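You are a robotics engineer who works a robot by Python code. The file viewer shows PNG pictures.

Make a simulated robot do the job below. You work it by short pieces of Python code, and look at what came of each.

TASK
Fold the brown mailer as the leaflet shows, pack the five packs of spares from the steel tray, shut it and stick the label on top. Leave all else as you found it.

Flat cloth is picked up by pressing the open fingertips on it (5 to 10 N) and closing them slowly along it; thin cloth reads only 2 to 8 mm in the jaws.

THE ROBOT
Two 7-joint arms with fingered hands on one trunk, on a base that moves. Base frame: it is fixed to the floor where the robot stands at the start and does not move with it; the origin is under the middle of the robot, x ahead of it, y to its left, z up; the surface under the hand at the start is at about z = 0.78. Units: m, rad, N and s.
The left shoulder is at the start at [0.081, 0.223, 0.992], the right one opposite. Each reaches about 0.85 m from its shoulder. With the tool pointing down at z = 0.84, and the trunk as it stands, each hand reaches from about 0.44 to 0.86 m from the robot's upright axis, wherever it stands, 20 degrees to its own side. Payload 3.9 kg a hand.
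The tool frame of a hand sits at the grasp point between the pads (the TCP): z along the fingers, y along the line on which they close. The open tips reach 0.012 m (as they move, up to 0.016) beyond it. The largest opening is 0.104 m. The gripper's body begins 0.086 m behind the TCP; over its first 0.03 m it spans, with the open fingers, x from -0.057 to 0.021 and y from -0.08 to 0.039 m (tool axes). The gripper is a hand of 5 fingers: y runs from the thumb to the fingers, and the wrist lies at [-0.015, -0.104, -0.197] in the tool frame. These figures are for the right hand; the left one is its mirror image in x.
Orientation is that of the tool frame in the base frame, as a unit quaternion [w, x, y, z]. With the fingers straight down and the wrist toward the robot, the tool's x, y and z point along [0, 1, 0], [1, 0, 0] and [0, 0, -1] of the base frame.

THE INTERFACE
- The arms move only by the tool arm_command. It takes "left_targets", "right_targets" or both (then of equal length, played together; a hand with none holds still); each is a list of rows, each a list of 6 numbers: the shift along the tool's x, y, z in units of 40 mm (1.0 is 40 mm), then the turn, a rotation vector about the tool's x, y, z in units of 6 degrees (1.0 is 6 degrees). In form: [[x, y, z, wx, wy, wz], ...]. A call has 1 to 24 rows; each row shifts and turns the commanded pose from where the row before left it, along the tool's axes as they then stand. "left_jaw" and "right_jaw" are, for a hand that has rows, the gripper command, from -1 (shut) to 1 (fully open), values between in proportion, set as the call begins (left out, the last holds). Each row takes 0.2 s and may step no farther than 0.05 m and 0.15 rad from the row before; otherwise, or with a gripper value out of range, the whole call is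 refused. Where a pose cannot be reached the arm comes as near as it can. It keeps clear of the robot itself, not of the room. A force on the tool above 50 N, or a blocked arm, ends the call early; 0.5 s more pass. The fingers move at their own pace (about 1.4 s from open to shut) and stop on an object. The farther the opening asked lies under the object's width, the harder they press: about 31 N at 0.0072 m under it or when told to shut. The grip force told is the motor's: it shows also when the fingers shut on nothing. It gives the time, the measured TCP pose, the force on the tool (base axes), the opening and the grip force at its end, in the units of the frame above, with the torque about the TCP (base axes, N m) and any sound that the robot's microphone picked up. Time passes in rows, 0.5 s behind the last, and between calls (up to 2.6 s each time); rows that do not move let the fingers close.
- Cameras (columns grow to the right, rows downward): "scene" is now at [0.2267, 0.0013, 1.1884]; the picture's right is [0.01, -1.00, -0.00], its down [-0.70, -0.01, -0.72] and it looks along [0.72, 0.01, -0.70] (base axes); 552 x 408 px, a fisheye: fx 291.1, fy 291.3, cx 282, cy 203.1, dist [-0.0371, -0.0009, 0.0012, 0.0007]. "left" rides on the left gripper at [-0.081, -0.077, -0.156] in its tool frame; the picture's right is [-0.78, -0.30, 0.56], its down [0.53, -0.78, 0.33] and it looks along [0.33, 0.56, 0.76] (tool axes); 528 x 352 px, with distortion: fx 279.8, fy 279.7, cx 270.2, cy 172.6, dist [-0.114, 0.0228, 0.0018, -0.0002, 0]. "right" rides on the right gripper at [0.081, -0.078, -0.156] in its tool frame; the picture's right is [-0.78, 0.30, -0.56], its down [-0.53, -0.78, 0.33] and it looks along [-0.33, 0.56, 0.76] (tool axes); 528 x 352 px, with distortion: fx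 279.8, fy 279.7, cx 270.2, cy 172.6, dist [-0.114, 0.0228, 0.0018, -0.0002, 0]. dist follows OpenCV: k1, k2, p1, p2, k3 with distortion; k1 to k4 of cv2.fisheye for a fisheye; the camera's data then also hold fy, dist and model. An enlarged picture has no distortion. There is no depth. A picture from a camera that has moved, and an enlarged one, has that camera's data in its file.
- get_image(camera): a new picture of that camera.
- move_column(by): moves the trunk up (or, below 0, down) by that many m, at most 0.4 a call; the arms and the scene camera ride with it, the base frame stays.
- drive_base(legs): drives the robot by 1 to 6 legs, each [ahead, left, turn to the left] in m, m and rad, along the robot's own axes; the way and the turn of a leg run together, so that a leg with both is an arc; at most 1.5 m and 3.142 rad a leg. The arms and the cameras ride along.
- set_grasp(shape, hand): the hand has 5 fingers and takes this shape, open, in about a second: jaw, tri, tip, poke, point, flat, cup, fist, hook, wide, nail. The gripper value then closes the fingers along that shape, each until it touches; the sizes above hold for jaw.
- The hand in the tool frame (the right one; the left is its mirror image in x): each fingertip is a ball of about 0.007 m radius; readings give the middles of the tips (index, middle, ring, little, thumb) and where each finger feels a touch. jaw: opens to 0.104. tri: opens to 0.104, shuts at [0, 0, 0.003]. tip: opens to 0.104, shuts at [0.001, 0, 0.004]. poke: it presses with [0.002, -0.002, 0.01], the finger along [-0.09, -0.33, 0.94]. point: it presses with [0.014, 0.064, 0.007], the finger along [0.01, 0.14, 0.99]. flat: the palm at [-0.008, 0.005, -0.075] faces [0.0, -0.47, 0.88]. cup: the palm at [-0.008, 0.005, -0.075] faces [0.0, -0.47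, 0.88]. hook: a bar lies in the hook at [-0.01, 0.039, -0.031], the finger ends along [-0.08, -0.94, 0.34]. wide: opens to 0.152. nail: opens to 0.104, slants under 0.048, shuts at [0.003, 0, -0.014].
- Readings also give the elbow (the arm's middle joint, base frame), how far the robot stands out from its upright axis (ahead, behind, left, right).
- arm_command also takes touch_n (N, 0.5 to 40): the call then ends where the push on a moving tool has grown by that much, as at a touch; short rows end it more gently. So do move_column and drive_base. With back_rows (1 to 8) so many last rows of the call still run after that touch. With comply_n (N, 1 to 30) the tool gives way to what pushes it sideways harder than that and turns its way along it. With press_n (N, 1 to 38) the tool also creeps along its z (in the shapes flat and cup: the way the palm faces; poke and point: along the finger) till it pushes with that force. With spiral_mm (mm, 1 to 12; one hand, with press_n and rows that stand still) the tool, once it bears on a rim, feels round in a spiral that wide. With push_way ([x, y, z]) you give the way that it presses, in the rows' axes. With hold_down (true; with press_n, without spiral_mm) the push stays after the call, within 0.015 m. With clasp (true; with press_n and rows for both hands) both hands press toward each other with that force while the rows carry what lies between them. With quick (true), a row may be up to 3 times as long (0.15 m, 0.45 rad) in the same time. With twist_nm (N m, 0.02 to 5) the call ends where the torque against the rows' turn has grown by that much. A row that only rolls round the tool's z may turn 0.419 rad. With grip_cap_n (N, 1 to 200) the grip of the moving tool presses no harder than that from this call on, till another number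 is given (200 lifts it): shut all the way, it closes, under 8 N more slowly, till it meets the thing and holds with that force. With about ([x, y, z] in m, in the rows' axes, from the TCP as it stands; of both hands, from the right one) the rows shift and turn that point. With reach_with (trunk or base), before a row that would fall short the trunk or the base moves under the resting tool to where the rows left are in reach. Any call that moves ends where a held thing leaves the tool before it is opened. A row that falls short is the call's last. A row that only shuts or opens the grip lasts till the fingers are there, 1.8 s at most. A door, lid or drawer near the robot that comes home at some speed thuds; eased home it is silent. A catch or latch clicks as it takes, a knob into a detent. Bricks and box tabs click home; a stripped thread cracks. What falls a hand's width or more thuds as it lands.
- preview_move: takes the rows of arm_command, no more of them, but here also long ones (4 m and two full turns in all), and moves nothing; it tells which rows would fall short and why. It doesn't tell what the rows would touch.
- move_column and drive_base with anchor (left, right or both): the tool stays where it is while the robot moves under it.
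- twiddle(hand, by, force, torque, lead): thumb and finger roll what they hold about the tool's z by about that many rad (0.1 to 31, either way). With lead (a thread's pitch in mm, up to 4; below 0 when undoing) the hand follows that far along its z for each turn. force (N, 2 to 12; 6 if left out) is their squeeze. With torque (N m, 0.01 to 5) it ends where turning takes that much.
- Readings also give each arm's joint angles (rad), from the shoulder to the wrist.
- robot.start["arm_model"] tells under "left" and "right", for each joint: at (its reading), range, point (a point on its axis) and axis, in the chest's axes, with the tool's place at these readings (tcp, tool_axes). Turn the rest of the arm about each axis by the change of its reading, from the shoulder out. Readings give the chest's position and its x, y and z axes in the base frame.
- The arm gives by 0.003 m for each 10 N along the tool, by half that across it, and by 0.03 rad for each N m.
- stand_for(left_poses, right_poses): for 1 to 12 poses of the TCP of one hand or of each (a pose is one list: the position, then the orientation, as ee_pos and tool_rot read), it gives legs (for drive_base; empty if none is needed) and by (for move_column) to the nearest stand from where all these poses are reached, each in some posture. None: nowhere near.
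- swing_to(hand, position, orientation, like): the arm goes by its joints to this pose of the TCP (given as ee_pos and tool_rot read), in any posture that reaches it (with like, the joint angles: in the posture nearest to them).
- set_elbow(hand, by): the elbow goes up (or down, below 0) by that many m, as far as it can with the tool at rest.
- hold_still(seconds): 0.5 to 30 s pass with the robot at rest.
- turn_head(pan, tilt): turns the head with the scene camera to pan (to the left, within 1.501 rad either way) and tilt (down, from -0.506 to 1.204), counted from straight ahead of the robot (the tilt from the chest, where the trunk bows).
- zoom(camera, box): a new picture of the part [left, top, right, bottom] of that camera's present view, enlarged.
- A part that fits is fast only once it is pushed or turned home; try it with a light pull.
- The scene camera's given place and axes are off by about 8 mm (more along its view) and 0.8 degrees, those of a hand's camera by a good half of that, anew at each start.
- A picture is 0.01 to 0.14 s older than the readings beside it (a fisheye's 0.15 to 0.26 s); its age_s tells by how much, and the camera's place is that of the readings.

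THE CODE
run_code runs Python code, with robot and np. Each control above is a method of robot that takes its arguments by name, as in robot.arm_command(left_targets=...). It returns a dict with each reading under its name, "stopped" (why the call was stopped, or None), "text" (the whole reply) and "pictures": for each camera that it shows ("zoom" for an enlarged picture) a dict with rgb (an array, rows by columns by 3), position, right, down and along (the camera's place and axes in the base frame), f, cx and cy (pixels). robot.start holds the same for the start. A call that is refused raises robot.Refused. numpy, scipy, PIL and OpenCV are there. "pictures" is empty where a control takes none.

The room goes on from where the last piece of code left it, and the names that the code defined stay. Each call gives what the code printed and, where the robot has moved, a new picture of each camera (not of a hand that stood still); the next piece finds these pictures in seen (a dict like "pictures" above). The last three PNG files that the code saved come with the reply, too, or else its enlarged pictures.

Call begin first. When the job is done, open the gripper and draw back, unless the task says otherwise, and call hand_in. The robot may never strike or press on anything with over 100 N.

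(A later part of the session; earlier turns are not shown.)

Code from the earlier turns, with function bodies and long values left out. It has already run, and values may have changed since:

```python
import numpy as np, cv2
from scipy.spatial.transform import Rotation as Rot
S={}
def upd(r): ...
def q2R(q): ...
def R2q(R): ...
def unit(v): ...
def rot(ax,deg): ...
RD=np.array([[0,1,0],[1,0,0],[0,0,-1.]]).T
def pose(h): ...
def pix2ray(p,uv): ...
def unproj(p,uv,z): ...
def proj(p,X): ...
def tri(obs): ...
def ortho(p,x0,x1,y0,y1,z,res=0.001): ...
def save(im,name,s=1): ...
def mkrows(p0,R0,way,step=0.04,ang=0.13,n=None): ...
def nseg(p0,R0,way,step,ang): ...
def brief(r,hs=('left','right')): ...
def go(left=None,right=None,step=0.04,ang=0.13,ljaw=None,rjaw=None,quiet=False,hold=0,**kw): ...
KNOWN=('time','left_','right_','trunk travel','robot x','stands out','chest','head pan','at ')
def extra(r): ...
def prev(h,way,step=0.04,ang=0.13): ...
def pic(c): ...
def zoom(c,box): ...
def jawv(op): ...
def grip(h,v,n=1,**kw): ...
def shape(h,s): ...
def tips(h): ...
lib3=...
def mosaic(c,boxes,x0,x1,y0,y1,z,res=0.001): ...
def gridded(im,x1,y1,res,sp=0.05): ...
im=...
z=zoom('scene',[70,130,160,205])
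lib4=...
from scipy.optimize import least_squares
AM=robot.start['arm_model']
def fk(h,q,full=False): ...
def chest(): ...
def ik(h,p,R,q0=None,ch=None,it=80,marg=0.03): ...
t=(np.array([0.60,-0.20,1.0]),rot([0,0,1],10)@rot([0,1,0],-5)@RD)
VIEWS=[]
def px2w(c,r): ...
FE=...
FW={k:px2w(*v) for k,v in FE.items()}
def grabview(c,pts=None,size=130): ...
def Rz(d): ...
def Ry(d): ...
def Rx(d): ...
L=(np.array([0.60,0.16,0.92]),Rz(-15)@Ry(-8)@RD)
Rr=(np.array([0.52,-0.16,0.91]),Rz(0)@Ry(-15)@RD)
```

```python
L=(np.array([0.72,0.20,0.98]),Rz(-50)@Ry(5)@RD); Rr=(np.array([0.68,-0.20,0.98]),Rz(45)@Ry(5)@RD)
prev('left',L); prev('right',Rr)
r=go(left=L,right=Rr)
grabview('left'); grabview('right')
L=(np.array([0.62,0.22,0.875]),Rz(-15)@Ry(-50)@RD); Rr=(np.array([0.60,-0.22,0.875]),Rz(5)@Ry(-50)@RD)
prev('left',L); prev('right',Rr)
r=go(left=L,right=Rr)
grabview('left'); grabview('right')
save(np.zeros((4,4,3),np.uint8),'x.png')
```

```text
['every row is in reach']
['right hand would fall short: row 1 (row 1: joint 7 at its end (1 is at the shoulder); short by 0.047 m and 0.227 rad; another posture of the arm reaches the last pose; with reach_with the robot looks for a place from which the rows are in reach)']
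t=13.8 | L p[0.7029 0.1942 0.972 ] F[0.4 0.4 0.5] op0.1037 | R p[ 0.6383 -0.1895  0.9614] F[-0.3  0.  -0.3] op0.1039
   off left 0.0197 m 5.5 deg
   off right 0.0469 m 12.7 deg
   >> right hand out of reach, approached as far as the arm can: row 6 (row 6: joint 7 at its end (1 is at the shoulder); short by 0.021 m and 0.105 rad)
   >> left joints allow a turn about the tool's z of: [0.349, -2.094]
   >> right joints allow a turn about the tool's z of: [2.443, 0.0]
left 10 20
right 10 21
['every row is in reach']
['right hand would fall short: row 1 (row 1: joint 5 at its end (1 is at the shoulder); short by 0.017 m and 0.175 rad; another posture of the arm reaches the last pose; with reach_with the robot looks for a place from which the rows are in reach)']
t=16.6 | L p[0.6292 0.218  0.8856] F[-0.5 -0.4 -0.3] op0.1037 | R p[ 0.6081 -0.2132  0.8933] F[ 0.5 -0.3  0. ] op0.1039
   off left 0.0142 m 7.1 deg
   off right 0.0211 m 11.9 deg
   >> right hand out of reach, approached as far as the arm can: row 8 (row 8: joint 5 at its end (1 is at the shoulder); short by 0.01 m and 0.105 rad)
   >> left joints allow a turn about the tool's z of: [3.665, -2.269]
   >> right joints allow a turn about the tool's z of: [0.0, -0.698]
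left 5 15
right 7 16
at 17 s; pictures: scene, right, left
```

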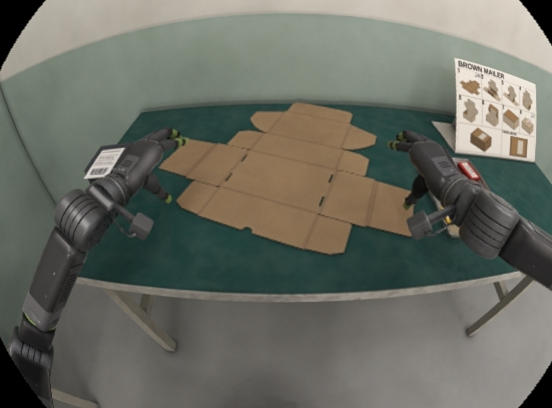

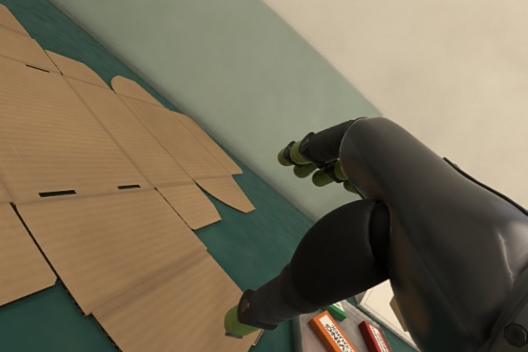

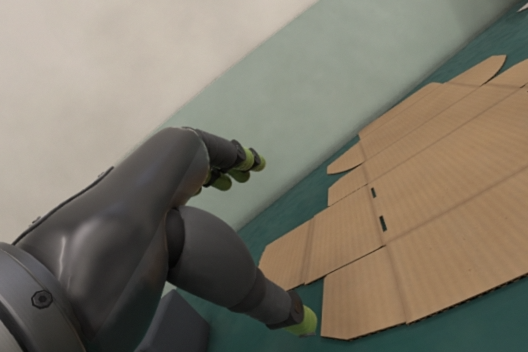

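```python
ref=VIEWS[0]
def patch(v,X,half,res=0.0003):
    best=None
    for z in v['zs']:
        H,W=z['rgb'].shape[:2]
        uv=proj(z,X)[0]
        if np.isnan(uv).any(): continue
        m=min(uv[0],W-uv[0],uv[1],H-uv[1])
        if best is None or m>best[0]: best=(m,z)
    if best is None or best[0]<25: return None,None
    z=best[1]
    return ortho(z,X[0]-half,X[0]+half,X[1]-half,X[1]+half,X[2],res),z
def chroma(im):
    f=im.astype(np.float32); return cv2.GaussianBlur((f[...,0]-f[...,1]*0.8)/(f.sum(2)+60),(0,0),1.0)
OBS=[]; tiles=[]
res=0.0003
for k,X in FW.items():
    t,z0=patch(ref,X,0.018 if k[0]=='s' else 0.012)
    if t is None: continue
    row=[cv2.resize(t,(70,70))]
    OBS.append((0,k,pix2ray(z0,proj(z0,X))[0],1.0))
    for i,v in enumerate(VIEWS[1:],1):
        s,z=patch(v,X,0.05)
        tile=np.zeros((70,70,3),np.uint8)
        if s is not None:
            m=cv2.matchTemplate(chroma(s),chroma(t),cv2.TM_CCOEFF_NORMED)
            _,sc,_,loc=cv2.minMaxLoc(m)
            hh=0.018 if k[0]=='s' else 0.012
            Y=np.array([X[0]+0.05-loc[1]*res-hh,X[1]+0.05-loc[0]*res-hh,X[2]])
            tile=cv2.resize(s[loc[1]:loc[1]+t.shape[0],loc[0]:loc[0]+t.shape[1]],(70,70))
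            cv2.putText(tile,'%.2f'%sc,(2,12),0,0.4,(255,255,255),1)
            if sc>0.85: OBS.append((i,k,unit(Y-z['position']),sc))
        row.append(tile)
    tiles.append(np.vstack(row))
save(np.hstack(tiles),'m.png')
print(len(OBS),[k for k in FW])
```

```text
131 ['sLB', 'sLF', 'sRB', 'sRF', 'notch', 'cFL', 'cFR', 'cBL', 'cBR', 'iLB', 'iLF', 'iRB', 'iRF', 'eFL', 'eFR', 'eFRi', 'eFLi', 'dL', 'dR', 'lL', 'lR', 'eBL', 'eBR', 'hL', 'hR']
at 17 s; pictures: m.png
```

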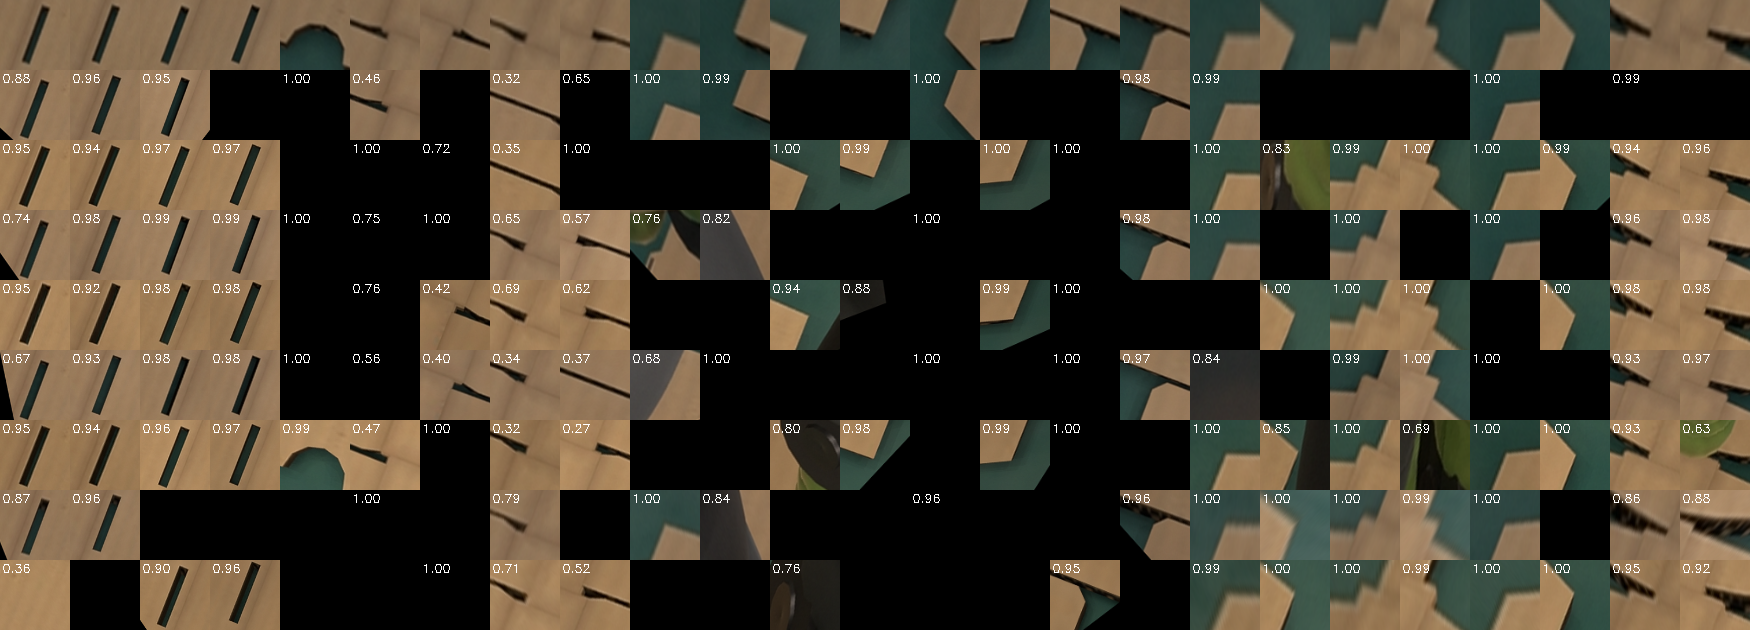

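```python
OBS=[]
for k,X in FW.items():
    t,z0=patch(ref,X,0.018 if k[0]=='s' else 0.012)
    if t is None: continue
    if k[0]=='c': continue
    OBS.append((0,k,pix2ray(z0,proj(z0,X))[0],1.0))
    for i,v in enumerate(VIEWS[1:],1):
        s,z=patch(v,X,0.035)
        if s is None: continue
        m=cv2.matchTemplate(chroma(s),chroma(t),cv2.TM_CCOEFF_NORMED)
        blk=cv2.matchTemplate((s.sum(2)==0).astype(np.float32),np.ones(t.shape[:2],np.float32),cv2.TM_CCORR)/t[...,0].size
        m[blk>0.1]=-1
        _,sc,_,loc=cv2.minMaxLoc(m)
        hh=0.018 if k[0]=='s' else 0.012
        Y=np.array([X[0]+0.035-loc[1]*res-hh,X[1]+0.035-loc[0]*res-hh,X[2]])
        if sc>0.9: OBS.append((i,k,unit(Y-z['position']),sc))
keys=[k for k in FW if sum(o[1]==k for o in OBS)>=2]
OBS=[o for o in OBS if o[1] in keys]
CN=['scene','left','right']
def camM(c): return np.array([c['right'],c['down'],c['along']],float).T
def resid(x,show=False):
    cal=x[:18].reshape(3,6); vw=x[18:18+6*len(VIEWS)].reshape(-1,6); P=x[18+6*len(VIEWS):].reshape(-1,3)
    out=[]
    for i,k,d,sc in OBS:
        v=VIEWS[i]; c=v['cam']; M=camM(c); a=cal[CN.index(v['c'])]+vw[i]
        o=c['position']+M@a[:3]; dd=M@Rot.from_rotvec(a[3:]).apply(M.T@d)
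        e=P[keys.index(k)]-o; e=e-dd*(e@dd); out+=list(e/0.0005)
        if show and np.linalg.norm(e)>0.0012: print(i,k,np.linalg.norm(e))
    out+=list((cal/np.array([[0.006]*3+[0.01]*3,[0.003]*3+[0.006]*3,[0.003]*3+[0.006]*3])).ravel())
    out+=list((vw/np.array([0.0005]*3+[0.0015]*3)).ravel())
    zs=[P[keys.index(k)][2] for k in ('sLB','sLF','sRB','sRF')]
    out+=list((np.array(zs)-np.mean(zs))/0.0002)
    return np.array(out)
x0=np.r_[np.zeros(18+6*len(VIEWS)),np.array([FW[k] for k in keys]).ravel()]
sol=least_squares(resid,x0,loss='soft_l1',x_scale=0.001,max_nfev=40)
resid(sol.x,True)
print(sol.x[:18].reshape(3,6)); print(sol.x[18:18+6*len(VIEWS)].reshape(-1,6))
PB=dict(zip(keys,sol.x[18+6*len(VIEWS):].reshape(-1,3)))
for k in keys: print(k,PB[k],sum(o[1]==k for o in OBS))
```

```text
[[-0.003  -0.0057 -0.0285 -0.0131  0.004   0.0049]
 [ 0.0007 -0.0026 -0.0012  0.0152  0.003   0.0004]
 [-0.0019  0.0024  0.0079  0.006  -0.0001 -0.0054]]
[[-0.     -0.     -0.     -0.0002  0.0001  0.0001]
 [ 0.0002  0.0002  0.0001 -0.001   0.0007  0.0006]
 [ 0.      0.0004 -0.0007 -0.0002 -0.0004 -0.0011]
 [-0.0001 -0.0003  0.      0.0012 -0.0006 -0.0005]
 [ 0.0001 -0.0001  0.0004  0.0004 -0.0003 -0.0003]
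 [ 0.0001 -0.0001 -0.      0.0004  0.     -0.    ]
 [ 0.     -0.0006 -0.0001  0.0016  0.0001  0.001 ]
 [-0.0002  0.0001 -0.0001 -0.0001  0.      0.    ]
 [-0.0002  0.0003  0.0003 -0.0012  0.0007  0.0001]]
sLB [0.8007 0.1047 0.7821] 4
sLF [0.7246 0.1337 0.7821] 8
sRB [ 0.7206 -0.1046  0.7821] 7
sRF [ 0.6441 -0.075   0.7821] 7
notch [0.5702 0.0755 0.7816] 4
iLB [0.8991 0.2806 0.7836] 3
iLF [0.769  0.332  0.7817] 2
iRB [ 0.6756 -0.3017  0.7834] 3
iRF [ 0.5443 -0.253   0.7815] 2
eFL [0.646  0.244  0.7828] 2
eFR [ 0.5133 -0.1064  0.7816] 4
eFRi [ 0.5792 -0.1299  0.7824] 6
eFLi [0.7124 0.2187 0.7822] 5
dL [1.054  0.0926 0.7839] 7
dR [ 0.9174 -0.2673  0.7829] 4
lL [ 1.0559 -0.0011  0.7832] 8
lR [ 0.9816 -0.1999  0.7825] 6
eBL [0.9304 0.134  0.784 ] 7
eBR [ 0.7977 -0.215   0.7832] 5
hL [0.9213 0.0543 0.7829] 8
hR [ 0.8448 -0.1511  0.782 ] 6
at 17 s; pictures: none, as the robot has not moved
```

```python
CAL={c:sol.x[6*i:6*i+6].copy() for i,c in enumerate(CN)}
lib5=r'''
def fix(p,cam,c):
    M=camM(cam); a=CAL[c]; D=M@Rot.from_rotvec(a[3:]).as_matrix()@M.T
    q=dict(p); q['raw']=p; q['rawcam']={k:cam[k] for k in ('position','right','down','along')}; q['c']=c
    q['position']=np.array(cam['position'])+M@a[:3]
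    for k in ('right','down','along'): q[k]=D@np.array(p[k])
    return q
def refix(q): return fix(q['raw'],q['rawcam'],q['c'])
def cpic(c):
    p=pic(c); return fix(p,p,c)
def czoom(c,box,cam=None):
    cam=cam or cpic(c); return fix(zoom(c,box),cam['rawcam'],c)
def look(c,X,rad,cam=None):
    cam=cam or cpic(c); H,W=cam['rgb'].shape[:2]
    X=np.array(X,float); uv=proj(cam,X)[0]; s=max(30,cam['f']*rad/np.linalg.norm(X-cam['position']))
    sy=s if c=='scene' else s*2/3
    b=[max(0,uv[0]-s),max(0,uv[1]-sy),min(W,uv[0]+s),min(H,uv[1]+sy)]
    return czoom(c,b,cam)
def draw(p,pts=None,lines=None,balls=None,s=1.5,col=(255,0,0)):
    im=cv2.resize(np.ascontiguousarray(p['rgb']),None,fx=s,fy=s,interpolation=cv2.INTER_CUBIC)
    def I(u): return (int(round(((u[0]+0.5)*s-0.5)*16)),int(round(((u[1]+0.5)*s-0.5)*16)))
    def ok(u): return np.isfinite(u).all() and np.abs(u).max()<5000
    if balls is not None:
        for X in balls:
            u=proj(p,X)[0]
            if ok(u): cv2.circle(im,I(u),int(16*s*p['f']*0.007/np.linalg.norm(X-p['position'])),(0,255,255),1,cv2.LINE_AA,4)
    if pts is not None:
        for X in pts:
            u=proj(p,X)[0]
            if ok(u): cv2.circle(im,I(u),32,col,-1,cv2.LINE_AA,4)
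    for L in (lines or []):
        L=np.array(L)
        for a,b in zip(L[:-1],L[1:]):
            u=proj(p,np.linspace(a,b,8))
            for u0,u1 in zip(u[:-1],u[1:]):
                if ok(u0) and ok(u1): cv2.line(im,I(u0),I(u1),col,1,cv2.LINE_AA,4)
    return im
def hcat(ims):
    h=max(i.shape[0] for i in ims)
    return np.hstack([np.pad(i,((0,h-i.shape[0]),(0,0),(0,0))) for i in ims])
def vcat(ims):
    w=max(i.shape[1] for i in ims)
    return np.vstack([np.pad(i,((0,0),(0,w-i.shape[1]),(0,0))) for i in ims])
'''
open('lib5.py','w').write(lib5); exec(lib5)
upd(robot.hold_still(seconds=0.5))
ims=[]
for h in ('left','right'):
    z=look('scene',pose(h)[0],0.09); ims.append(draw(z,balls=tips(h),s=1.2))
a=hcat(ims); ims=[]
for h in ('left','right'):
    z=look(h,pose(h)[0],0.11); ims.append(draw(z,balls=tips(h),s=1.25))
save(vcat([a,hcat(ims)]),'t.png')
```

```text
at 17 s; pictures: scene, t.png
```

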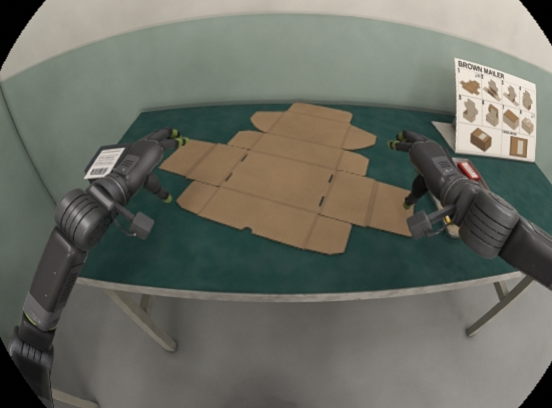

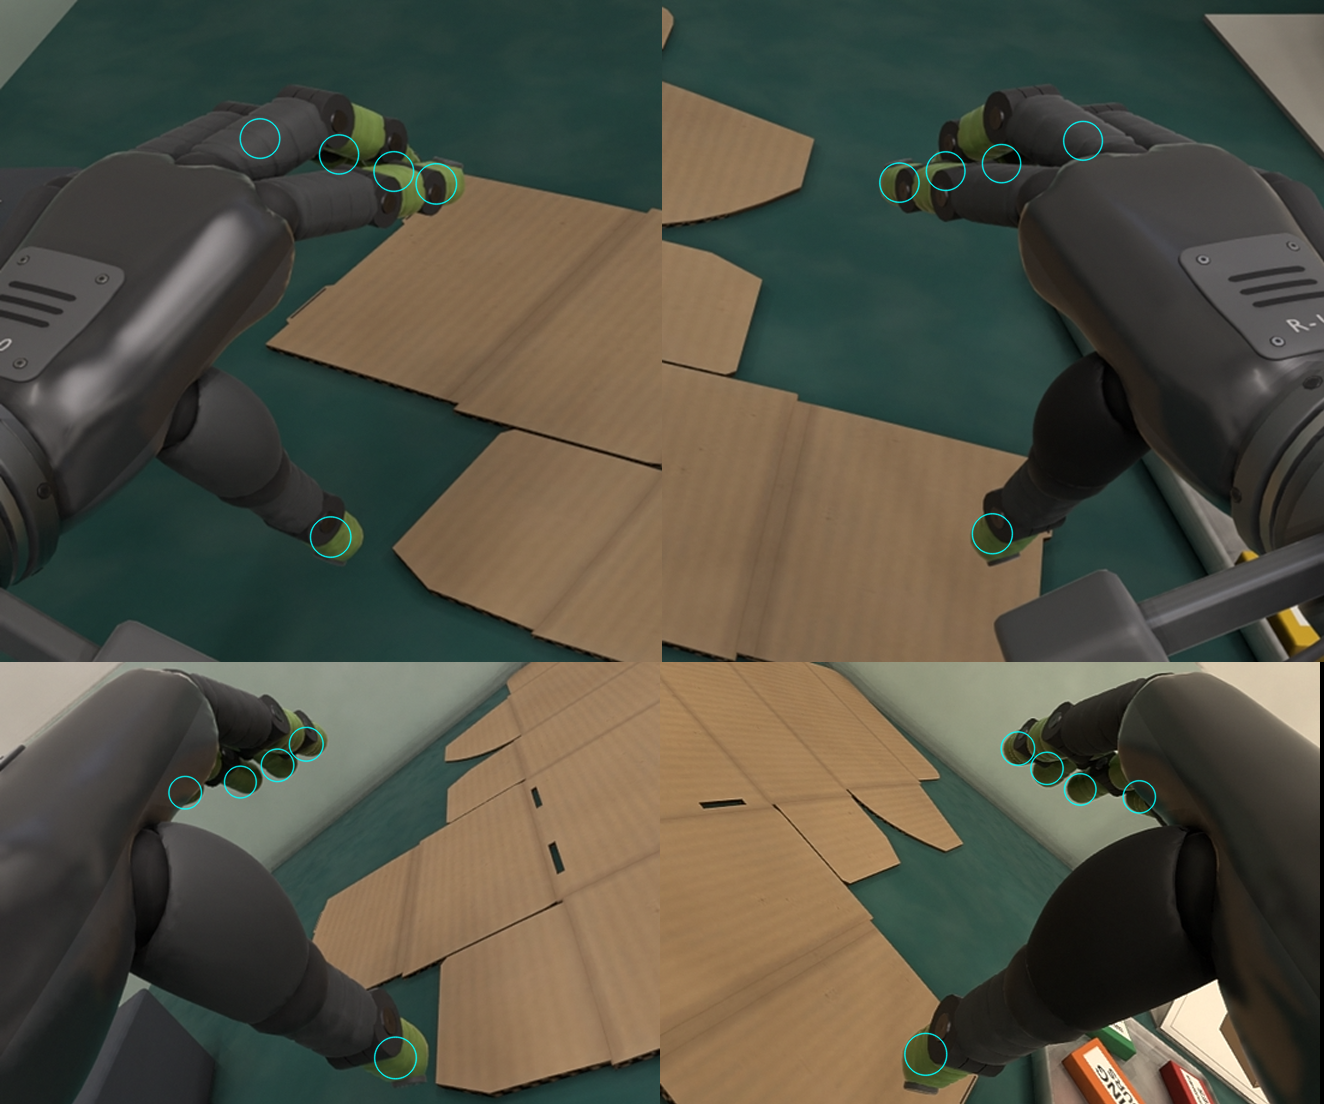

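```python
c0=np.mean([PB[k] for k in ('sLB','sLF','sRB','sRF')],0)
uu=unit((PB['sRB']+PB['sRF']-PB['sLB']-PB['sLF'])*[1,1,0]); vv=np.cross([0,0,1],uu)
print(c0,uu,vv,np.degrees(np.arctan2(vv[1],vv[0])))
def orthoB(p,c0,uu,vv,u0,u1,v0,v1,res):
    U,V=np.meshgrid(np.arange(u0,u1,res),np.arange(v1,v0,-res))
    P=c0+U.reshape(-1,1)*uu+V.reshape(-1,1)*vv
    uv=np.nan_to_num(proj(p,P),nan=-100).astype(np.float32)
    H,W=p['rgb'].shape[:2]
    m=((uv[:,0]>2)&(uv[:,0]<W-3)&(uv[:,1]>2)&(uv[:,1]<H-3)).reshape(U.shape)
    return cv2.remap(np.ascontiguousarray(p['rgb']),uv[:,0].reshape(U.shape),uv[:,1].reshape(U.shape),cv2.INTER_CUBIC),m
v=VIEWS[0]; out=None
zs=[fix(zoom('scene',(140,80,430,270)),pic('scene'),'scene')]+[fix(z,v['cam'],'scene') for z in v['zs']]
for z in zs:
    im,m=orthoB(z,c0,uu,vv,-0.35,0.35,-0.2,0.42,0.0005)
    if out is None: out=im
    out[m]=im[m]
for u in np.arange(-0.35,0.35,0.05):
    for w in np.arange(-0.2,0.42,0.05): cv2.circle(out,(int(round((u+0.35)/0.0005)),int(round((0.42-w)/0.0005))),1,(255,255,0),-1)
save(out,'b.png')
```

```text
[0.7225 0.0147 0.7821] [-0.3588 -0.9334  0.    ] [ 0.9334 -0.3588  0.    ] -21.027857444320414
at 17 s; pictures: b.png
```

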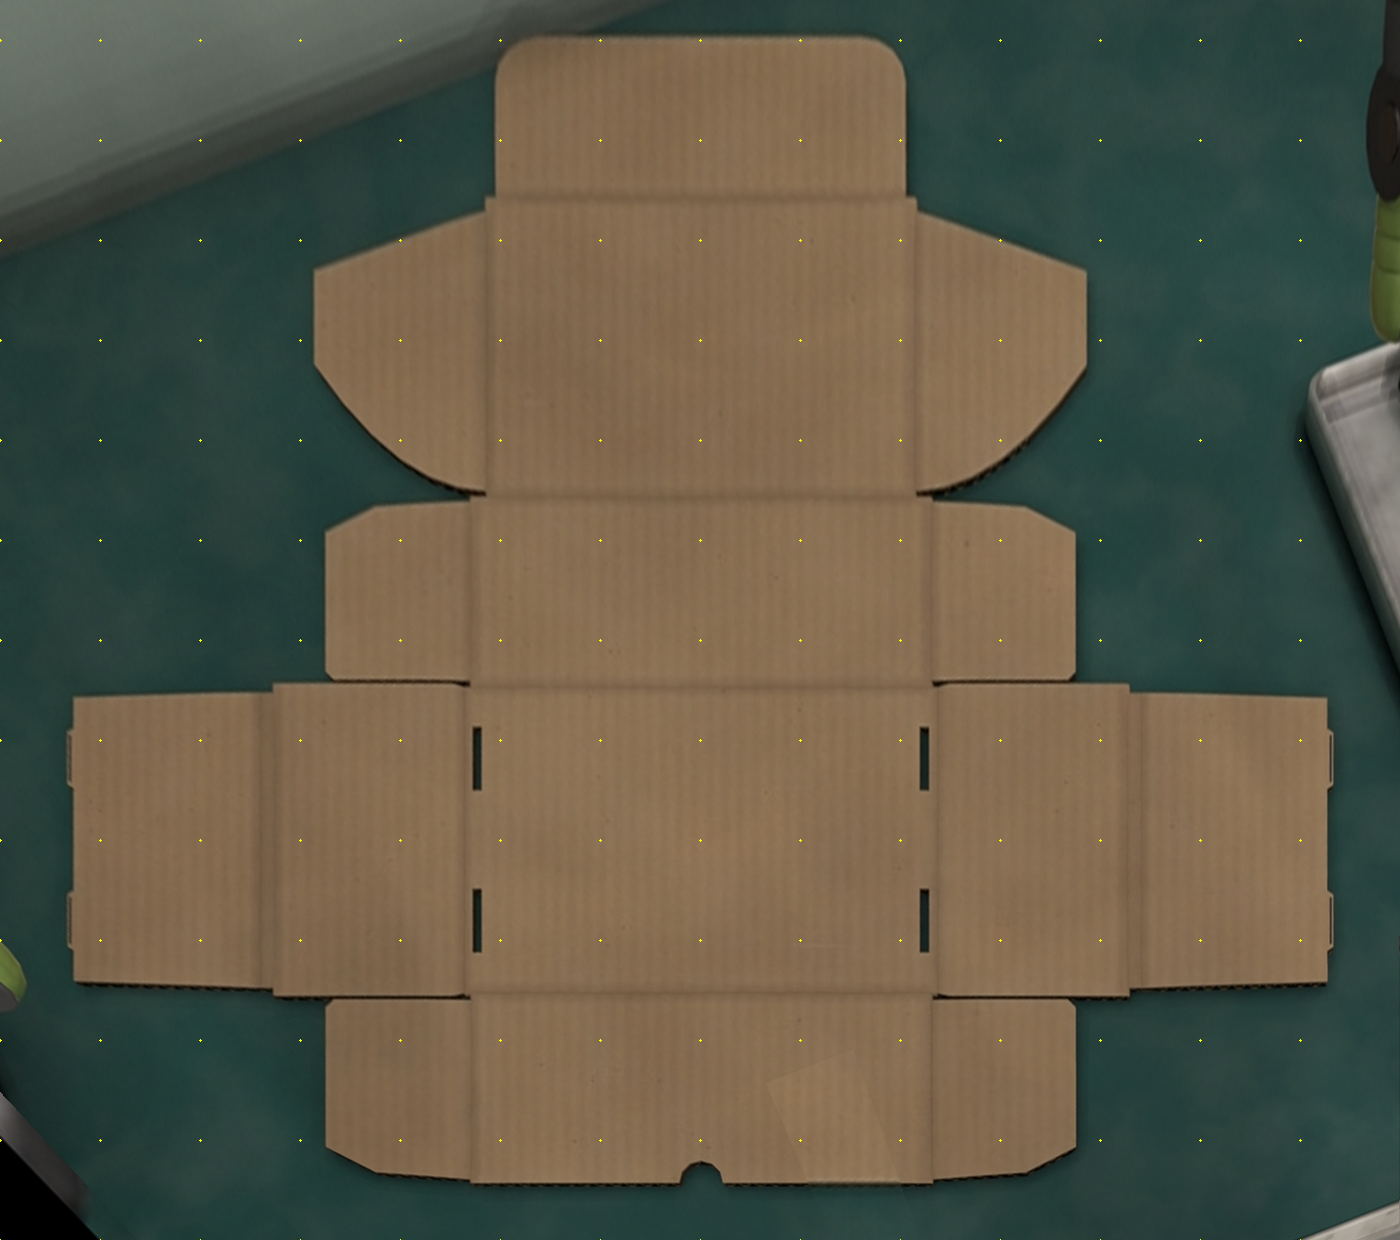

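```python
pl,Rl=pose('left'); pr,Rr=pose('right')
go(left=(pl+[0,0,0.06],None),right=(pr+[0,0,0.06],None))
r=upd(robot.move_column(by=0.14)); brief(r); extra(r)
print(S['chest position'],S['chest axes'],S['trunk travel left (down, up)'])
print(S['left_joint angles'],S['right_joint angles'])
def swing(h,p,R,like=None):
    kw={} if like is None else {'like':[float(x) for x in like]}
    r=upd(robot.swing_to(hand=h,position=[float(x) for x in p],orientation=R2q(R),**kw)); brief(r,[h]); extra(r); print(S[h+'_joint angles'],S[h+'_elbow']); return r
swing('left',[0.55,0.2,1.03],Ry(-25)@RD,[0.9,0.5,-0.5,1.9,0.7,-1.2,0.5])
swing('right',[0.55,-0.2,1.03],Ry(-25)@RD,S['left_joint angles'])
```

```text
t=18.1 | L p[0.6289 0.2177 0.9461] F[ 0.8 -0.8  0.2] op0.1037 | R p[ 0.6104 -0.2135  0.9528] F[-0.4 -0.8 -1.2] op0.1039
   >> left joints allow a turn about the tool's z of: [3.665, -2.094]
   >> right joints allow a turn about the tool's z of: [5.585, -0.524]
t=20.4 | L p[0.6302 0.2179 1.0852] F[ 0.1 -0.6 -0.8] op0.1037 | R p[ 0.6104 -0.2137  1.0917] F[-0.4  1.1 -0.5] op0.1039
[-0.0115, -0.0001, 1.1493] [[0.9981, 0.0, -0.0611], [0.0, 1.0, 0.0001], [0.0611, -0.0001, 0.9981]] [-0.265, 0.126]
[0.846, 0.709, -0.412, 1.857, 0.649, -0.85, 0.319] [1.285, 0.97, -1.033, 1.967, -2.66, 0.911, -2.21]
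t=22.0 | L p[0.5515 0.2002 1.0295] F[-0.1 -0.3 -0.2] op0.1037
[1.101, 0.836, -0.867, 2.115, 0.469, -1.414, 0.984] [0.2326, 0.4564, 1.0424]
t=26.6 | R p[ 0.5493 -0.1985  1.0295] F[-0.4 -0.4  0.4] op0.1039
[1.108, 0.834, -0.862, 2.119, 0.48, -1.421, 0.984] [0.232, -0.4569, 1.0423]
at 27 s; pictures: scene, right, left
```

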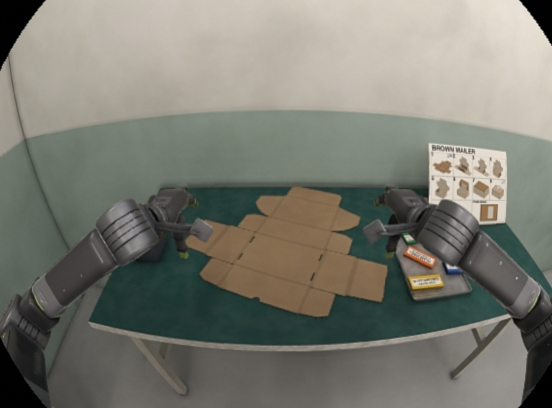

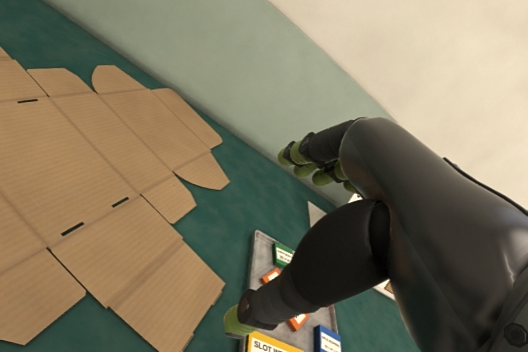

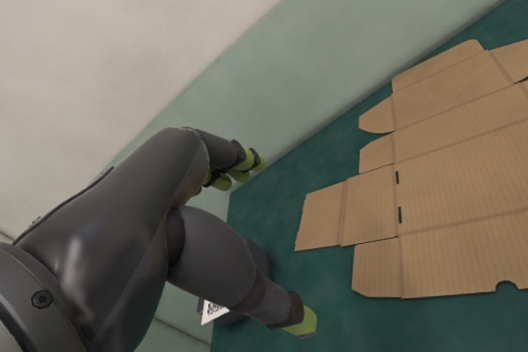

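```python
def reach(h,way):
    if isinstance(way,tuple): way=[way]
    pp,RR=pose(h); ww=[]
    for a,b in way:
        pp=pp if a is None else np.array(a,float); RR=RR if b is None else b; ww.append((pp,RR))
    if len(ww)>24:
        idx=np.unique(np.round(np.linspace(0,len(ww)-1,24)).astype(int)); ww=[ww[i] for i in idx]
    rows=mkrows(*pose(h),ww,n=[1]*len(ww))
    r=robot.preview_move(**{h+'_targets':rows})
    L=[l for l in r['text'].split('\n') if not l.startswith(KNOWN) and 'fingertips' not in l]+[l for l in r['text'].split('\n') if 'fall short' in l]
    ok='every row is in reach' in r['text']
    if not ok: print(h,set(L))
    return ok
def mv(left=None,right=None,**kw):
    for h,w in (('left',left),('right',right)):
        if w is not None and not reach(h,w): raise RuntimeError('not in reach')
    return go(left=left,right=right,**kw)
r=upd(robot.turn_head(pan=0.0,tilt=0.75))
cam=cpic('scene'); print(cam['position'])
T=np.array([0.54,0.0,1.06])
x=unit(cam['position']-T); lf=unit(np.array([0,1,0])-x*x[1]); w=np.cross(lf,x)
Rv=np.array([x,0.8*lf+0.6*w,0.6*lf-0.8*w]).T; print(np.linalg.det(Rv))
mv(left=([0.55,0.33,1.03],None))
mv(right=(T,Rv))
```

```text
[0.1036 0.0031 1.3685]
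1.0
t=29.0 | L p[0.549  0.3297 1.0288] F[0.2 0.6 0.6] op0.1037
   >> left joints allow a turn about the tool's z of: [3.491, -2.269]
t=32.2 | R p[ 0.5403 -0.0007  1.0607] F[-0.5  0.3  0.1] op0.1039
   >> right joints allow a turn about the tool's z of: [2.618, -0.524]
at 32 s; pictures: scene, right, left
```

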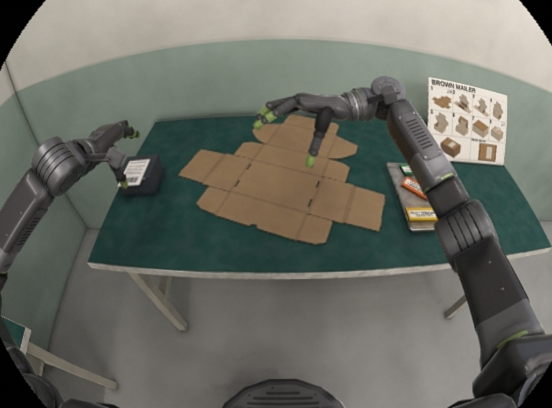

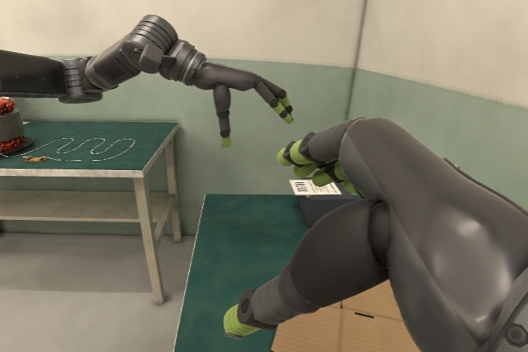

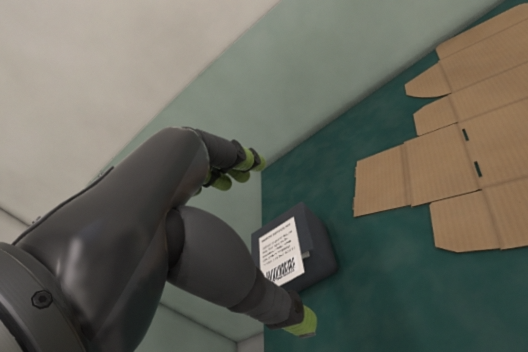

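```python
SH={}
def side(name,y0=-0.12,y1=0.12,z0=-0.16,z1=0.03,res=0.0005,rad=0.13):
    p,R=pose('right')
    z=look('scene',p+R@[0,(y0+y1)/2,(z0+z1)/2],rad)
    im,m=orthoB(z,p,R[:,1],-R[:,2],y0,y1,-z1,-z0,res)
    im=np.clip((im/255.)**0.7*255,0,255).astype(np.uint8)
    for y in np.arange(-0.12,0.121,0.02):
        for zz in np.arange(-0.16,0.031,0.02): cv2.circle(im,(int(round((y-y0)/res)),int(round((zz-z0)/res))),2 if abs(y)+abs(zz)<1e-6 else 1,(255,255,0),-1)
    T=np.array(S['right_fingertips'])
    for t in T: cv2.circle(im,(int(round((t[1]-y0)/res)),int(round((t[2]-z0)/res))),int(0.007/res),(0,255,255),1)
    cv2.putText(im,name,(5,15),0,0.5,(255,255,255),1); SH[name]=(T,im); print(name,T.tolist(),S['right_opening'])
    return im
ims=[side('jaw open')]
grip('right',jawv(0.04)); ims.append(side('jaw 40'))
grip('right',-1); ims.append(side('jaw shut'))
shape('right','nail'); grip('right',jawv(0.048)); ims.append(side('nail48'))
grip('right',jawv(0.025)); ims.append(side('nail25'))
grip('right',-1); ims.append(side('nail0'))
for s in ('poke','point','flat','hook','fist','wide'):
    shape('right',s); ims.append(side(s))
save(vcat([hcat(ims[i:i+3]) for i in (0,3,6,9)]),'shapes.png')
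```

```text
jaw open [[0.006, 0.058, 0.0027], [-0.0108, 0.0597, 0.0037], [-0.0281, 0.0586, 0.0005], [-0.0435, 0.0571, -0.0195], [0.0003, -0.0589, 0.0016]] 0.1039
t=34.7 | R p[ 0.5393 -0.0011  1.0598] F[ 0.  -0.5  0.1] op0.0373
   >> right joints allow a turn about the tool's z of: [2.618, -0.524]
jaw 40 [[0.0061, 0.0276, 0.0039], [-0.0114, 0.0272, 0.0042], [-0.0276, 0.0273, -0.0003], [-0.043, 0.0307, -0.0122], [-0.0001, -0.028, 0.0032]] 0.0373
t=36.9 | R p[ 0.5389 -0.0015  1.0596] F[ 0.  -0.1  0.1] op0.0000
   >> right joints allow a turn about the tool's z of: [2.618, -0.524]
jaw shut [[0.0062, 0.0051, 0.0044], [-0.0109, 0.0022, 0.0025], [-0.0266, 0.0038, 0.0008], [-0.0426, 0.0063, -0.012], [-0.0005, -0.0017, 0.001]] 0.0
t=37.8 | R p[ 0.5392 -0.0026  1.0599] F[ 0.1  0.  -0.9] op0.0956
t=39.6 | R p[ 0.5394 -0.0024  1.0597] F[ 0.3 -0.1 -0.7] op0.0468
   >> right joints allow a turn about the tool's z of: [2.618, -0.524]
nail48 [[0.0009, 0.0315, -0.0142], [-0.0089, -0.0045, -0.0465], [-0.0246, -0.0066, -0.0567], [-0.0373, -0.0076, -0.0621], [0.0013, -0.0311, -0.015]] 0.0468
t=41.1 | R p[ 0.5394 -0.0025  1.0597] F[0.2 0.  0.1] op0.0252
   >> right joints allow a turn about the tool's z of: [2.618, -0.524]
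nail25 [[0.0021, 0.0186, -0.0143], [-0.0089, -0.0045, -0.0465], [-0.025, -0.0069, -0.0547], [-0.0358, -0.0083, -0.0608], [0.0024, -0.0197, -0.0148]] 0.0252
t=42.9 | R p[ 0.5394 -0.0025  1.0597] F[-1.2  1.   0.3] op0.0000
   >> right joints allow a turn about the tool's z of: [2.618, -0.524]
nail0 [[0.0034, 0.0051, -0.013], [-0.0089, -0.0045, -0.0465], [-0.025, -0.0069, -0.0547], [-0.0358, -0.0083, -0.0608], [0.0013, -0.0075, -0.0138]] 0.0
t=44.5 | R p[ 0.5394 -0.0026  1.0596] F[-0.4 -0.3  0.7] op0.0000
poke [[0.0009, 0.0067, 0.005], [-0.0092, -0.0023, -0.0444], [-0.0252, -0.007, -0.0509], [-0.039, -0.0091, -0.055], [0.0101, 0.0004, -0.0395]] 0.0
t=46.1 | R p[ 0.5394 -0.0026  1.0597] F[-0.3 -0.8  0.9] op0.0000
point [[0.014, 0.0643, -0.0018], [-0.01, -0.0082, -0.0519], [-0.0254, -0.01, -0.0582], [-0.0373, -0.0099, -0.0619], [0.0198, 0.0316, -0.0269]] 0.0
t=47.0 | R p[ 0.5395 -0.0023  1.0597] F[0.2 0.2 0.3] op0.0961
flat [[0.0125, 0.0948, -0.0231], [-0.012, 0.1009, -0.0149], [-0.0328, 0.0926, -0.019], [-0.056, 0.0687, -0.0278], [0.0412, 0.0557, -0.0467]] 0.0961
t=47.9 | R p[ 0.5394 -0.0025  1.0596] F[ 0.2 -1.   1.2] op0.0400
hook [[0.0074, 0.0349, -0.0152], [-0.0107, 0.0414, -0.0084], [-0.0277, 0.0364, -0.0147], [-0.0473, 0.0243, -0.0291], [0.0488, 0.0496, -0.0426]] 0.04
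t=49.5 | R p[ 0.5394 -0.0026  1.0597] F[ 0.5 -0.1  1.1] op0.0000
fist [[0.0055, -0.0053, -0.054], [-0.0096, -0.0077, -0.0537], [-0.0256, -0.0102, -0.0588], [-0.0373, -0.0099, -0.061], [0.0195, 0.0216, -0.0206]] 0.0
t=50.4 | R p[ 0.5395 -0.0023  1.0596] F[ 0.3 -1.   0.7] op0.1264
wide [[0.0064, 0.0791, -0.0124], [-0.0109, 0.0786, -0.0114], [-0.028, 0.0792, -0.0136], [-0.0471, 0.0689, -0.0289], [0.0032, -0.0791, -0.0098]] 0.1264
at 51 s; pictures: scene, right, shapes.png
```

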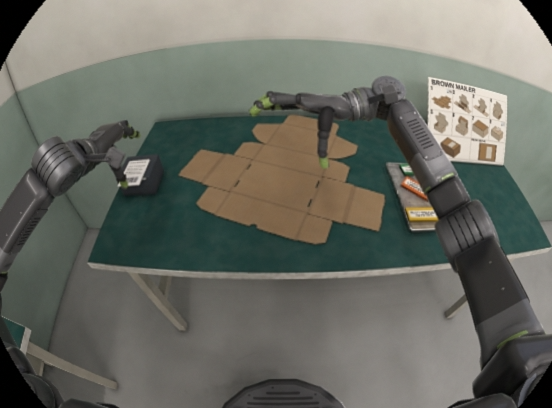

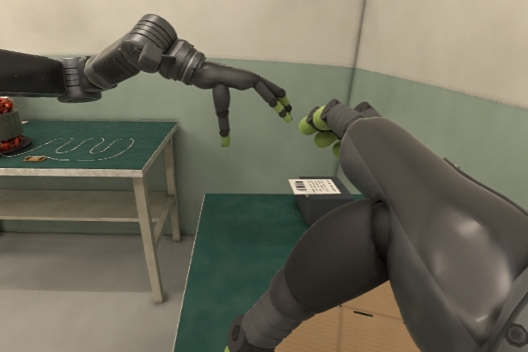

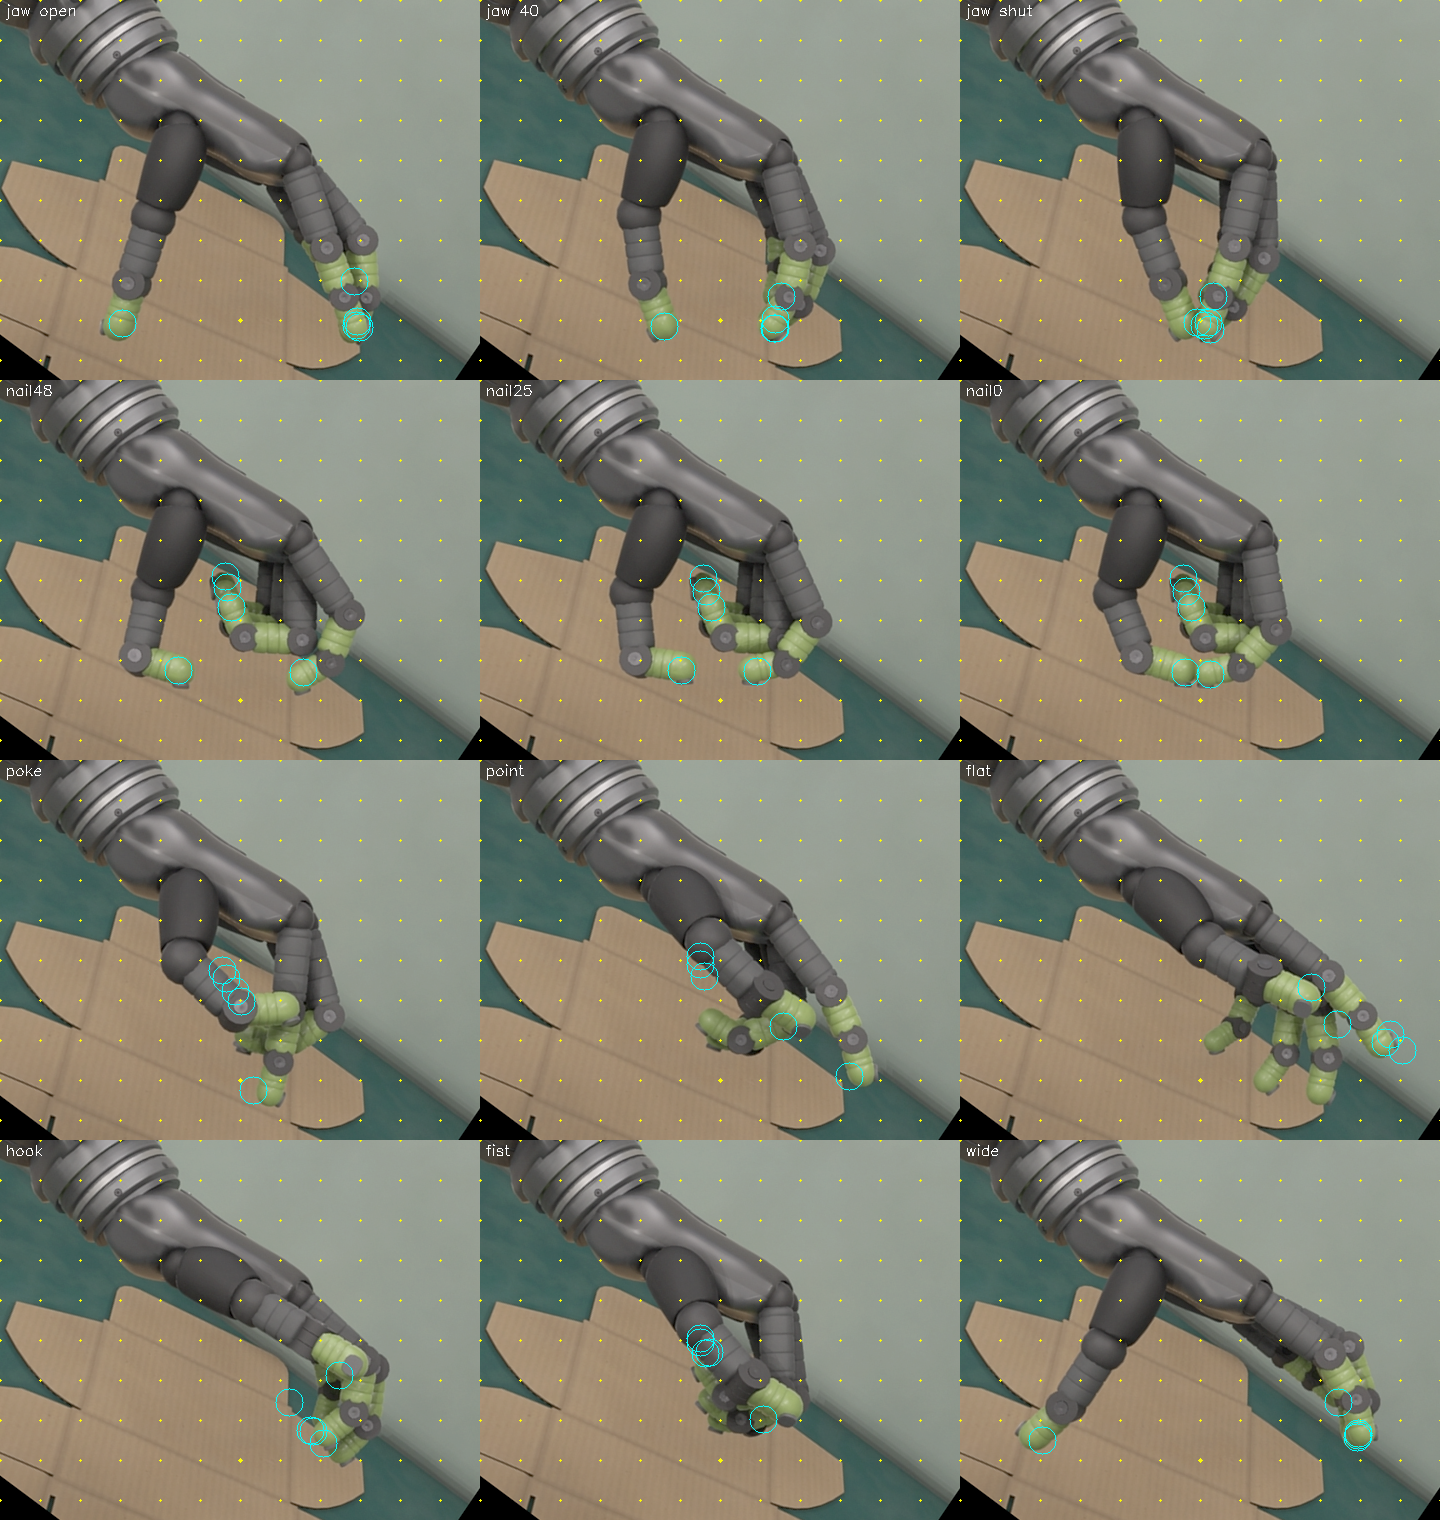

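```python
def wait(s=0.5): return upd(robot.hold_still(seconds=s))
ims=[]
shape('right','nail'); wait(1)
for op in (0.104,0.06,0.046,0.035,0.02,0.008):
    grip('right',jawv(op)); wait(0.7); ims.append(side('nail%d'%(op*1000),-0.07,0.07,-0.06,0.02,0.0002,0.07))
save(vcat([hcat(ims[i:i+2]) for i in (0,2,4)]),'nail.png')
ims=[]
for s in ('poke','point','flat','hook','fist','wide'):
    shape('right',s); wait(1.5); ims.append(side(s))
save(vcat([hcat(ims[i:i+3]) for i in (0,3)]),'shapes.png')
```

```text
t=51.6 | R p[ 0.5394 -0.0026  1.0596] F[0.8 0.  0.2] op0.0924
t=52.9 | R p[ 0.5394 -0.0024  1.0597] F[-0.5  0.3  0.5] op0.1024
   >> right joints allow a turn about the tool's z of: [2.618, -0.524]
nail104 [[0.0001, 0.0579, 0.0031], [-0.0094, -0.0039, -0.0473], [-0.025, -0.0078, -0.055], [-0.0358, -0.0075, -0.0602], [-0.0005, -0.0587, 0.0026]] 0.1024
t=55.0 | R p[ 0.5394 -0.0025  1.0597] F[ 0.6 -0.6  0.2] op0.0608
   >> right joints allow a turn about the tool's z of: [2.618, -0.524]
nail60 [[-0.0005, 0.0372, -0.0049], [-0.0094, -0.0039, -0.0473], [-0.025, -0.0078, -0.055], [-0.037, -0.008, -0.0618], [0.0004, -0.0381, -0.0056]] 0.0599
t=56.6 | R p[ 0.5394 -0.0025  1.0597] F[ 0.5 -0.8 -0.6] op0.0417
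   >> right joints allow a turn about the tool's z of: [2.618, -0.524]
nail46 [[0.001, 0.0301, -0.0144], [-0.0097, -0.0043, -0.0461], [-0.0245, -0.0068, -0.055], [-0.0361, -0.0077, -0.0619], [0.0008, -0.0304, -0.015]] 0.0447
t=58.4 | R p[ 0.5394 -0.0025  1.0597] F[0.3 0.4 0.4] op0.0351
   >> right joints allow a turn about the tool's z of: [2.618, -0.524]
nail35 [[0.0017, 0.0251, -0.0124], [-0.0097, -0.0043, -0.0461], [-0.0245, -0.0068, -0.055], [-0.0361, -0.0077, -0.0619], [0.0015, -0.0248, -0.0146]] 0.0352
t=60.4 | R p[ 0.5394 -0.0025  1.0597] F[0.4 0.5 0.2] op0.0193
   >> right joints allow a turn about the tool's z of: [2.618, -0.524]
nail20 [[0.0026, 0.0168, -0.0136], [-0.0097, -0.0043, -0.0461], [-0.0245, -0.0068, -0.055], [-0.0366, -0.0083, -0.0609], [0.0037, -0.0174, -0.015]] 0.0194
t=62.5 | R p[ 0.5394 -0.0025  1.0597] F[ 0.  -0.2 -0.4] op0.0084
   >> right joints allow a turn about the tool's z of: [2.618, -0.524]
nail8 [[0.0032, 0.0125, -0.0139], [-0.0082, -0.0035, -0.0463], [-0.0245, -0.0068, -0.055], [-0.0359, -0.0079, -0.0618], [0.0025, -0.0119, -0.0147]] 0.0085
t=64.8 | R p[ 0.5394 -0.0026  1.0596] F[-0.3 -0.5  1.4] op0.0000
poke [[0.0015, -0.0006, 0.003], [-0.0091, -0.0038, -0.0472], [-0.0246, -0.0075, -0.0547], [-0.0376, -0.0087, -0.0615], [0.0054, -0.0027, -0.041]] 0.0
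t=67.9 | R p[ 0.5394 -0.0026  1.0597] F[ 0.1 -0.7 -0.4] op0.0000
point [[0.0125, 0.0583, 0.0028], [-0.0097, -0.0073, -0.0569], [-0.0257, -0.0101, -0.063], [-0.0367, -0.0093, -0.0672], [0.0174, 0.031, -0.0277]] 0.0
t=70.3 | R p[ 0.5395 -0.0024  1.0596] F[ 0.1 -0.1 -0.1] op0.0000
flat [[0.0108, 0.0919, -0.0199], [-0.0106, 0.1061, -0.0206], [-0.0321, 0.0968, -0.024], [-0.0544, 0.0766, -0.0375], [0.0403, 0.0565, -0.047]] 0.0
t=72.7 | R p[ 0.5394 -0.0024  1.0597] F[-0.7  0.6  0.1] op0.0402
hook [[0.0076, 0.0326, -0.0174], [-0.0108, 0.0371, -0.0106], [-0.0284, 0.0314, -0.0157], [-0.0469, 0.0212, -0.0303], [0.0491, 0.0494, -0.0426]] 0.0402
t=75.8 | R p[ 0.5394 -0.0026  1.0597] F[ 0.4 -0.3  0.4] op0.0000
fist [[0.0067, -0.0048, -0.0588], [-0.0082, -0.0076, -0.0573], [-0.0239, -0.0089, -0.0621], [-0.0373, -0.0093, -0.0669], [0.02, 0.0181, -0.0194]] 0.0
t=78.2 | R p[ 0.5395 -0.0024  1.0596] F[-0.3  0.2 -1.1] op0.1266
wide [[0.006, 0.0832, -0.0139], [-0.0108, 0.0837, -0.013], [-0.0272, 0.0841, -0.0171], [-0.0461, 0.0784, -0.0375], [-0.0002, -0.0842, -0.015]] 0.1515
at 80 s; pictures: scene, nail.png, shapes.png
```

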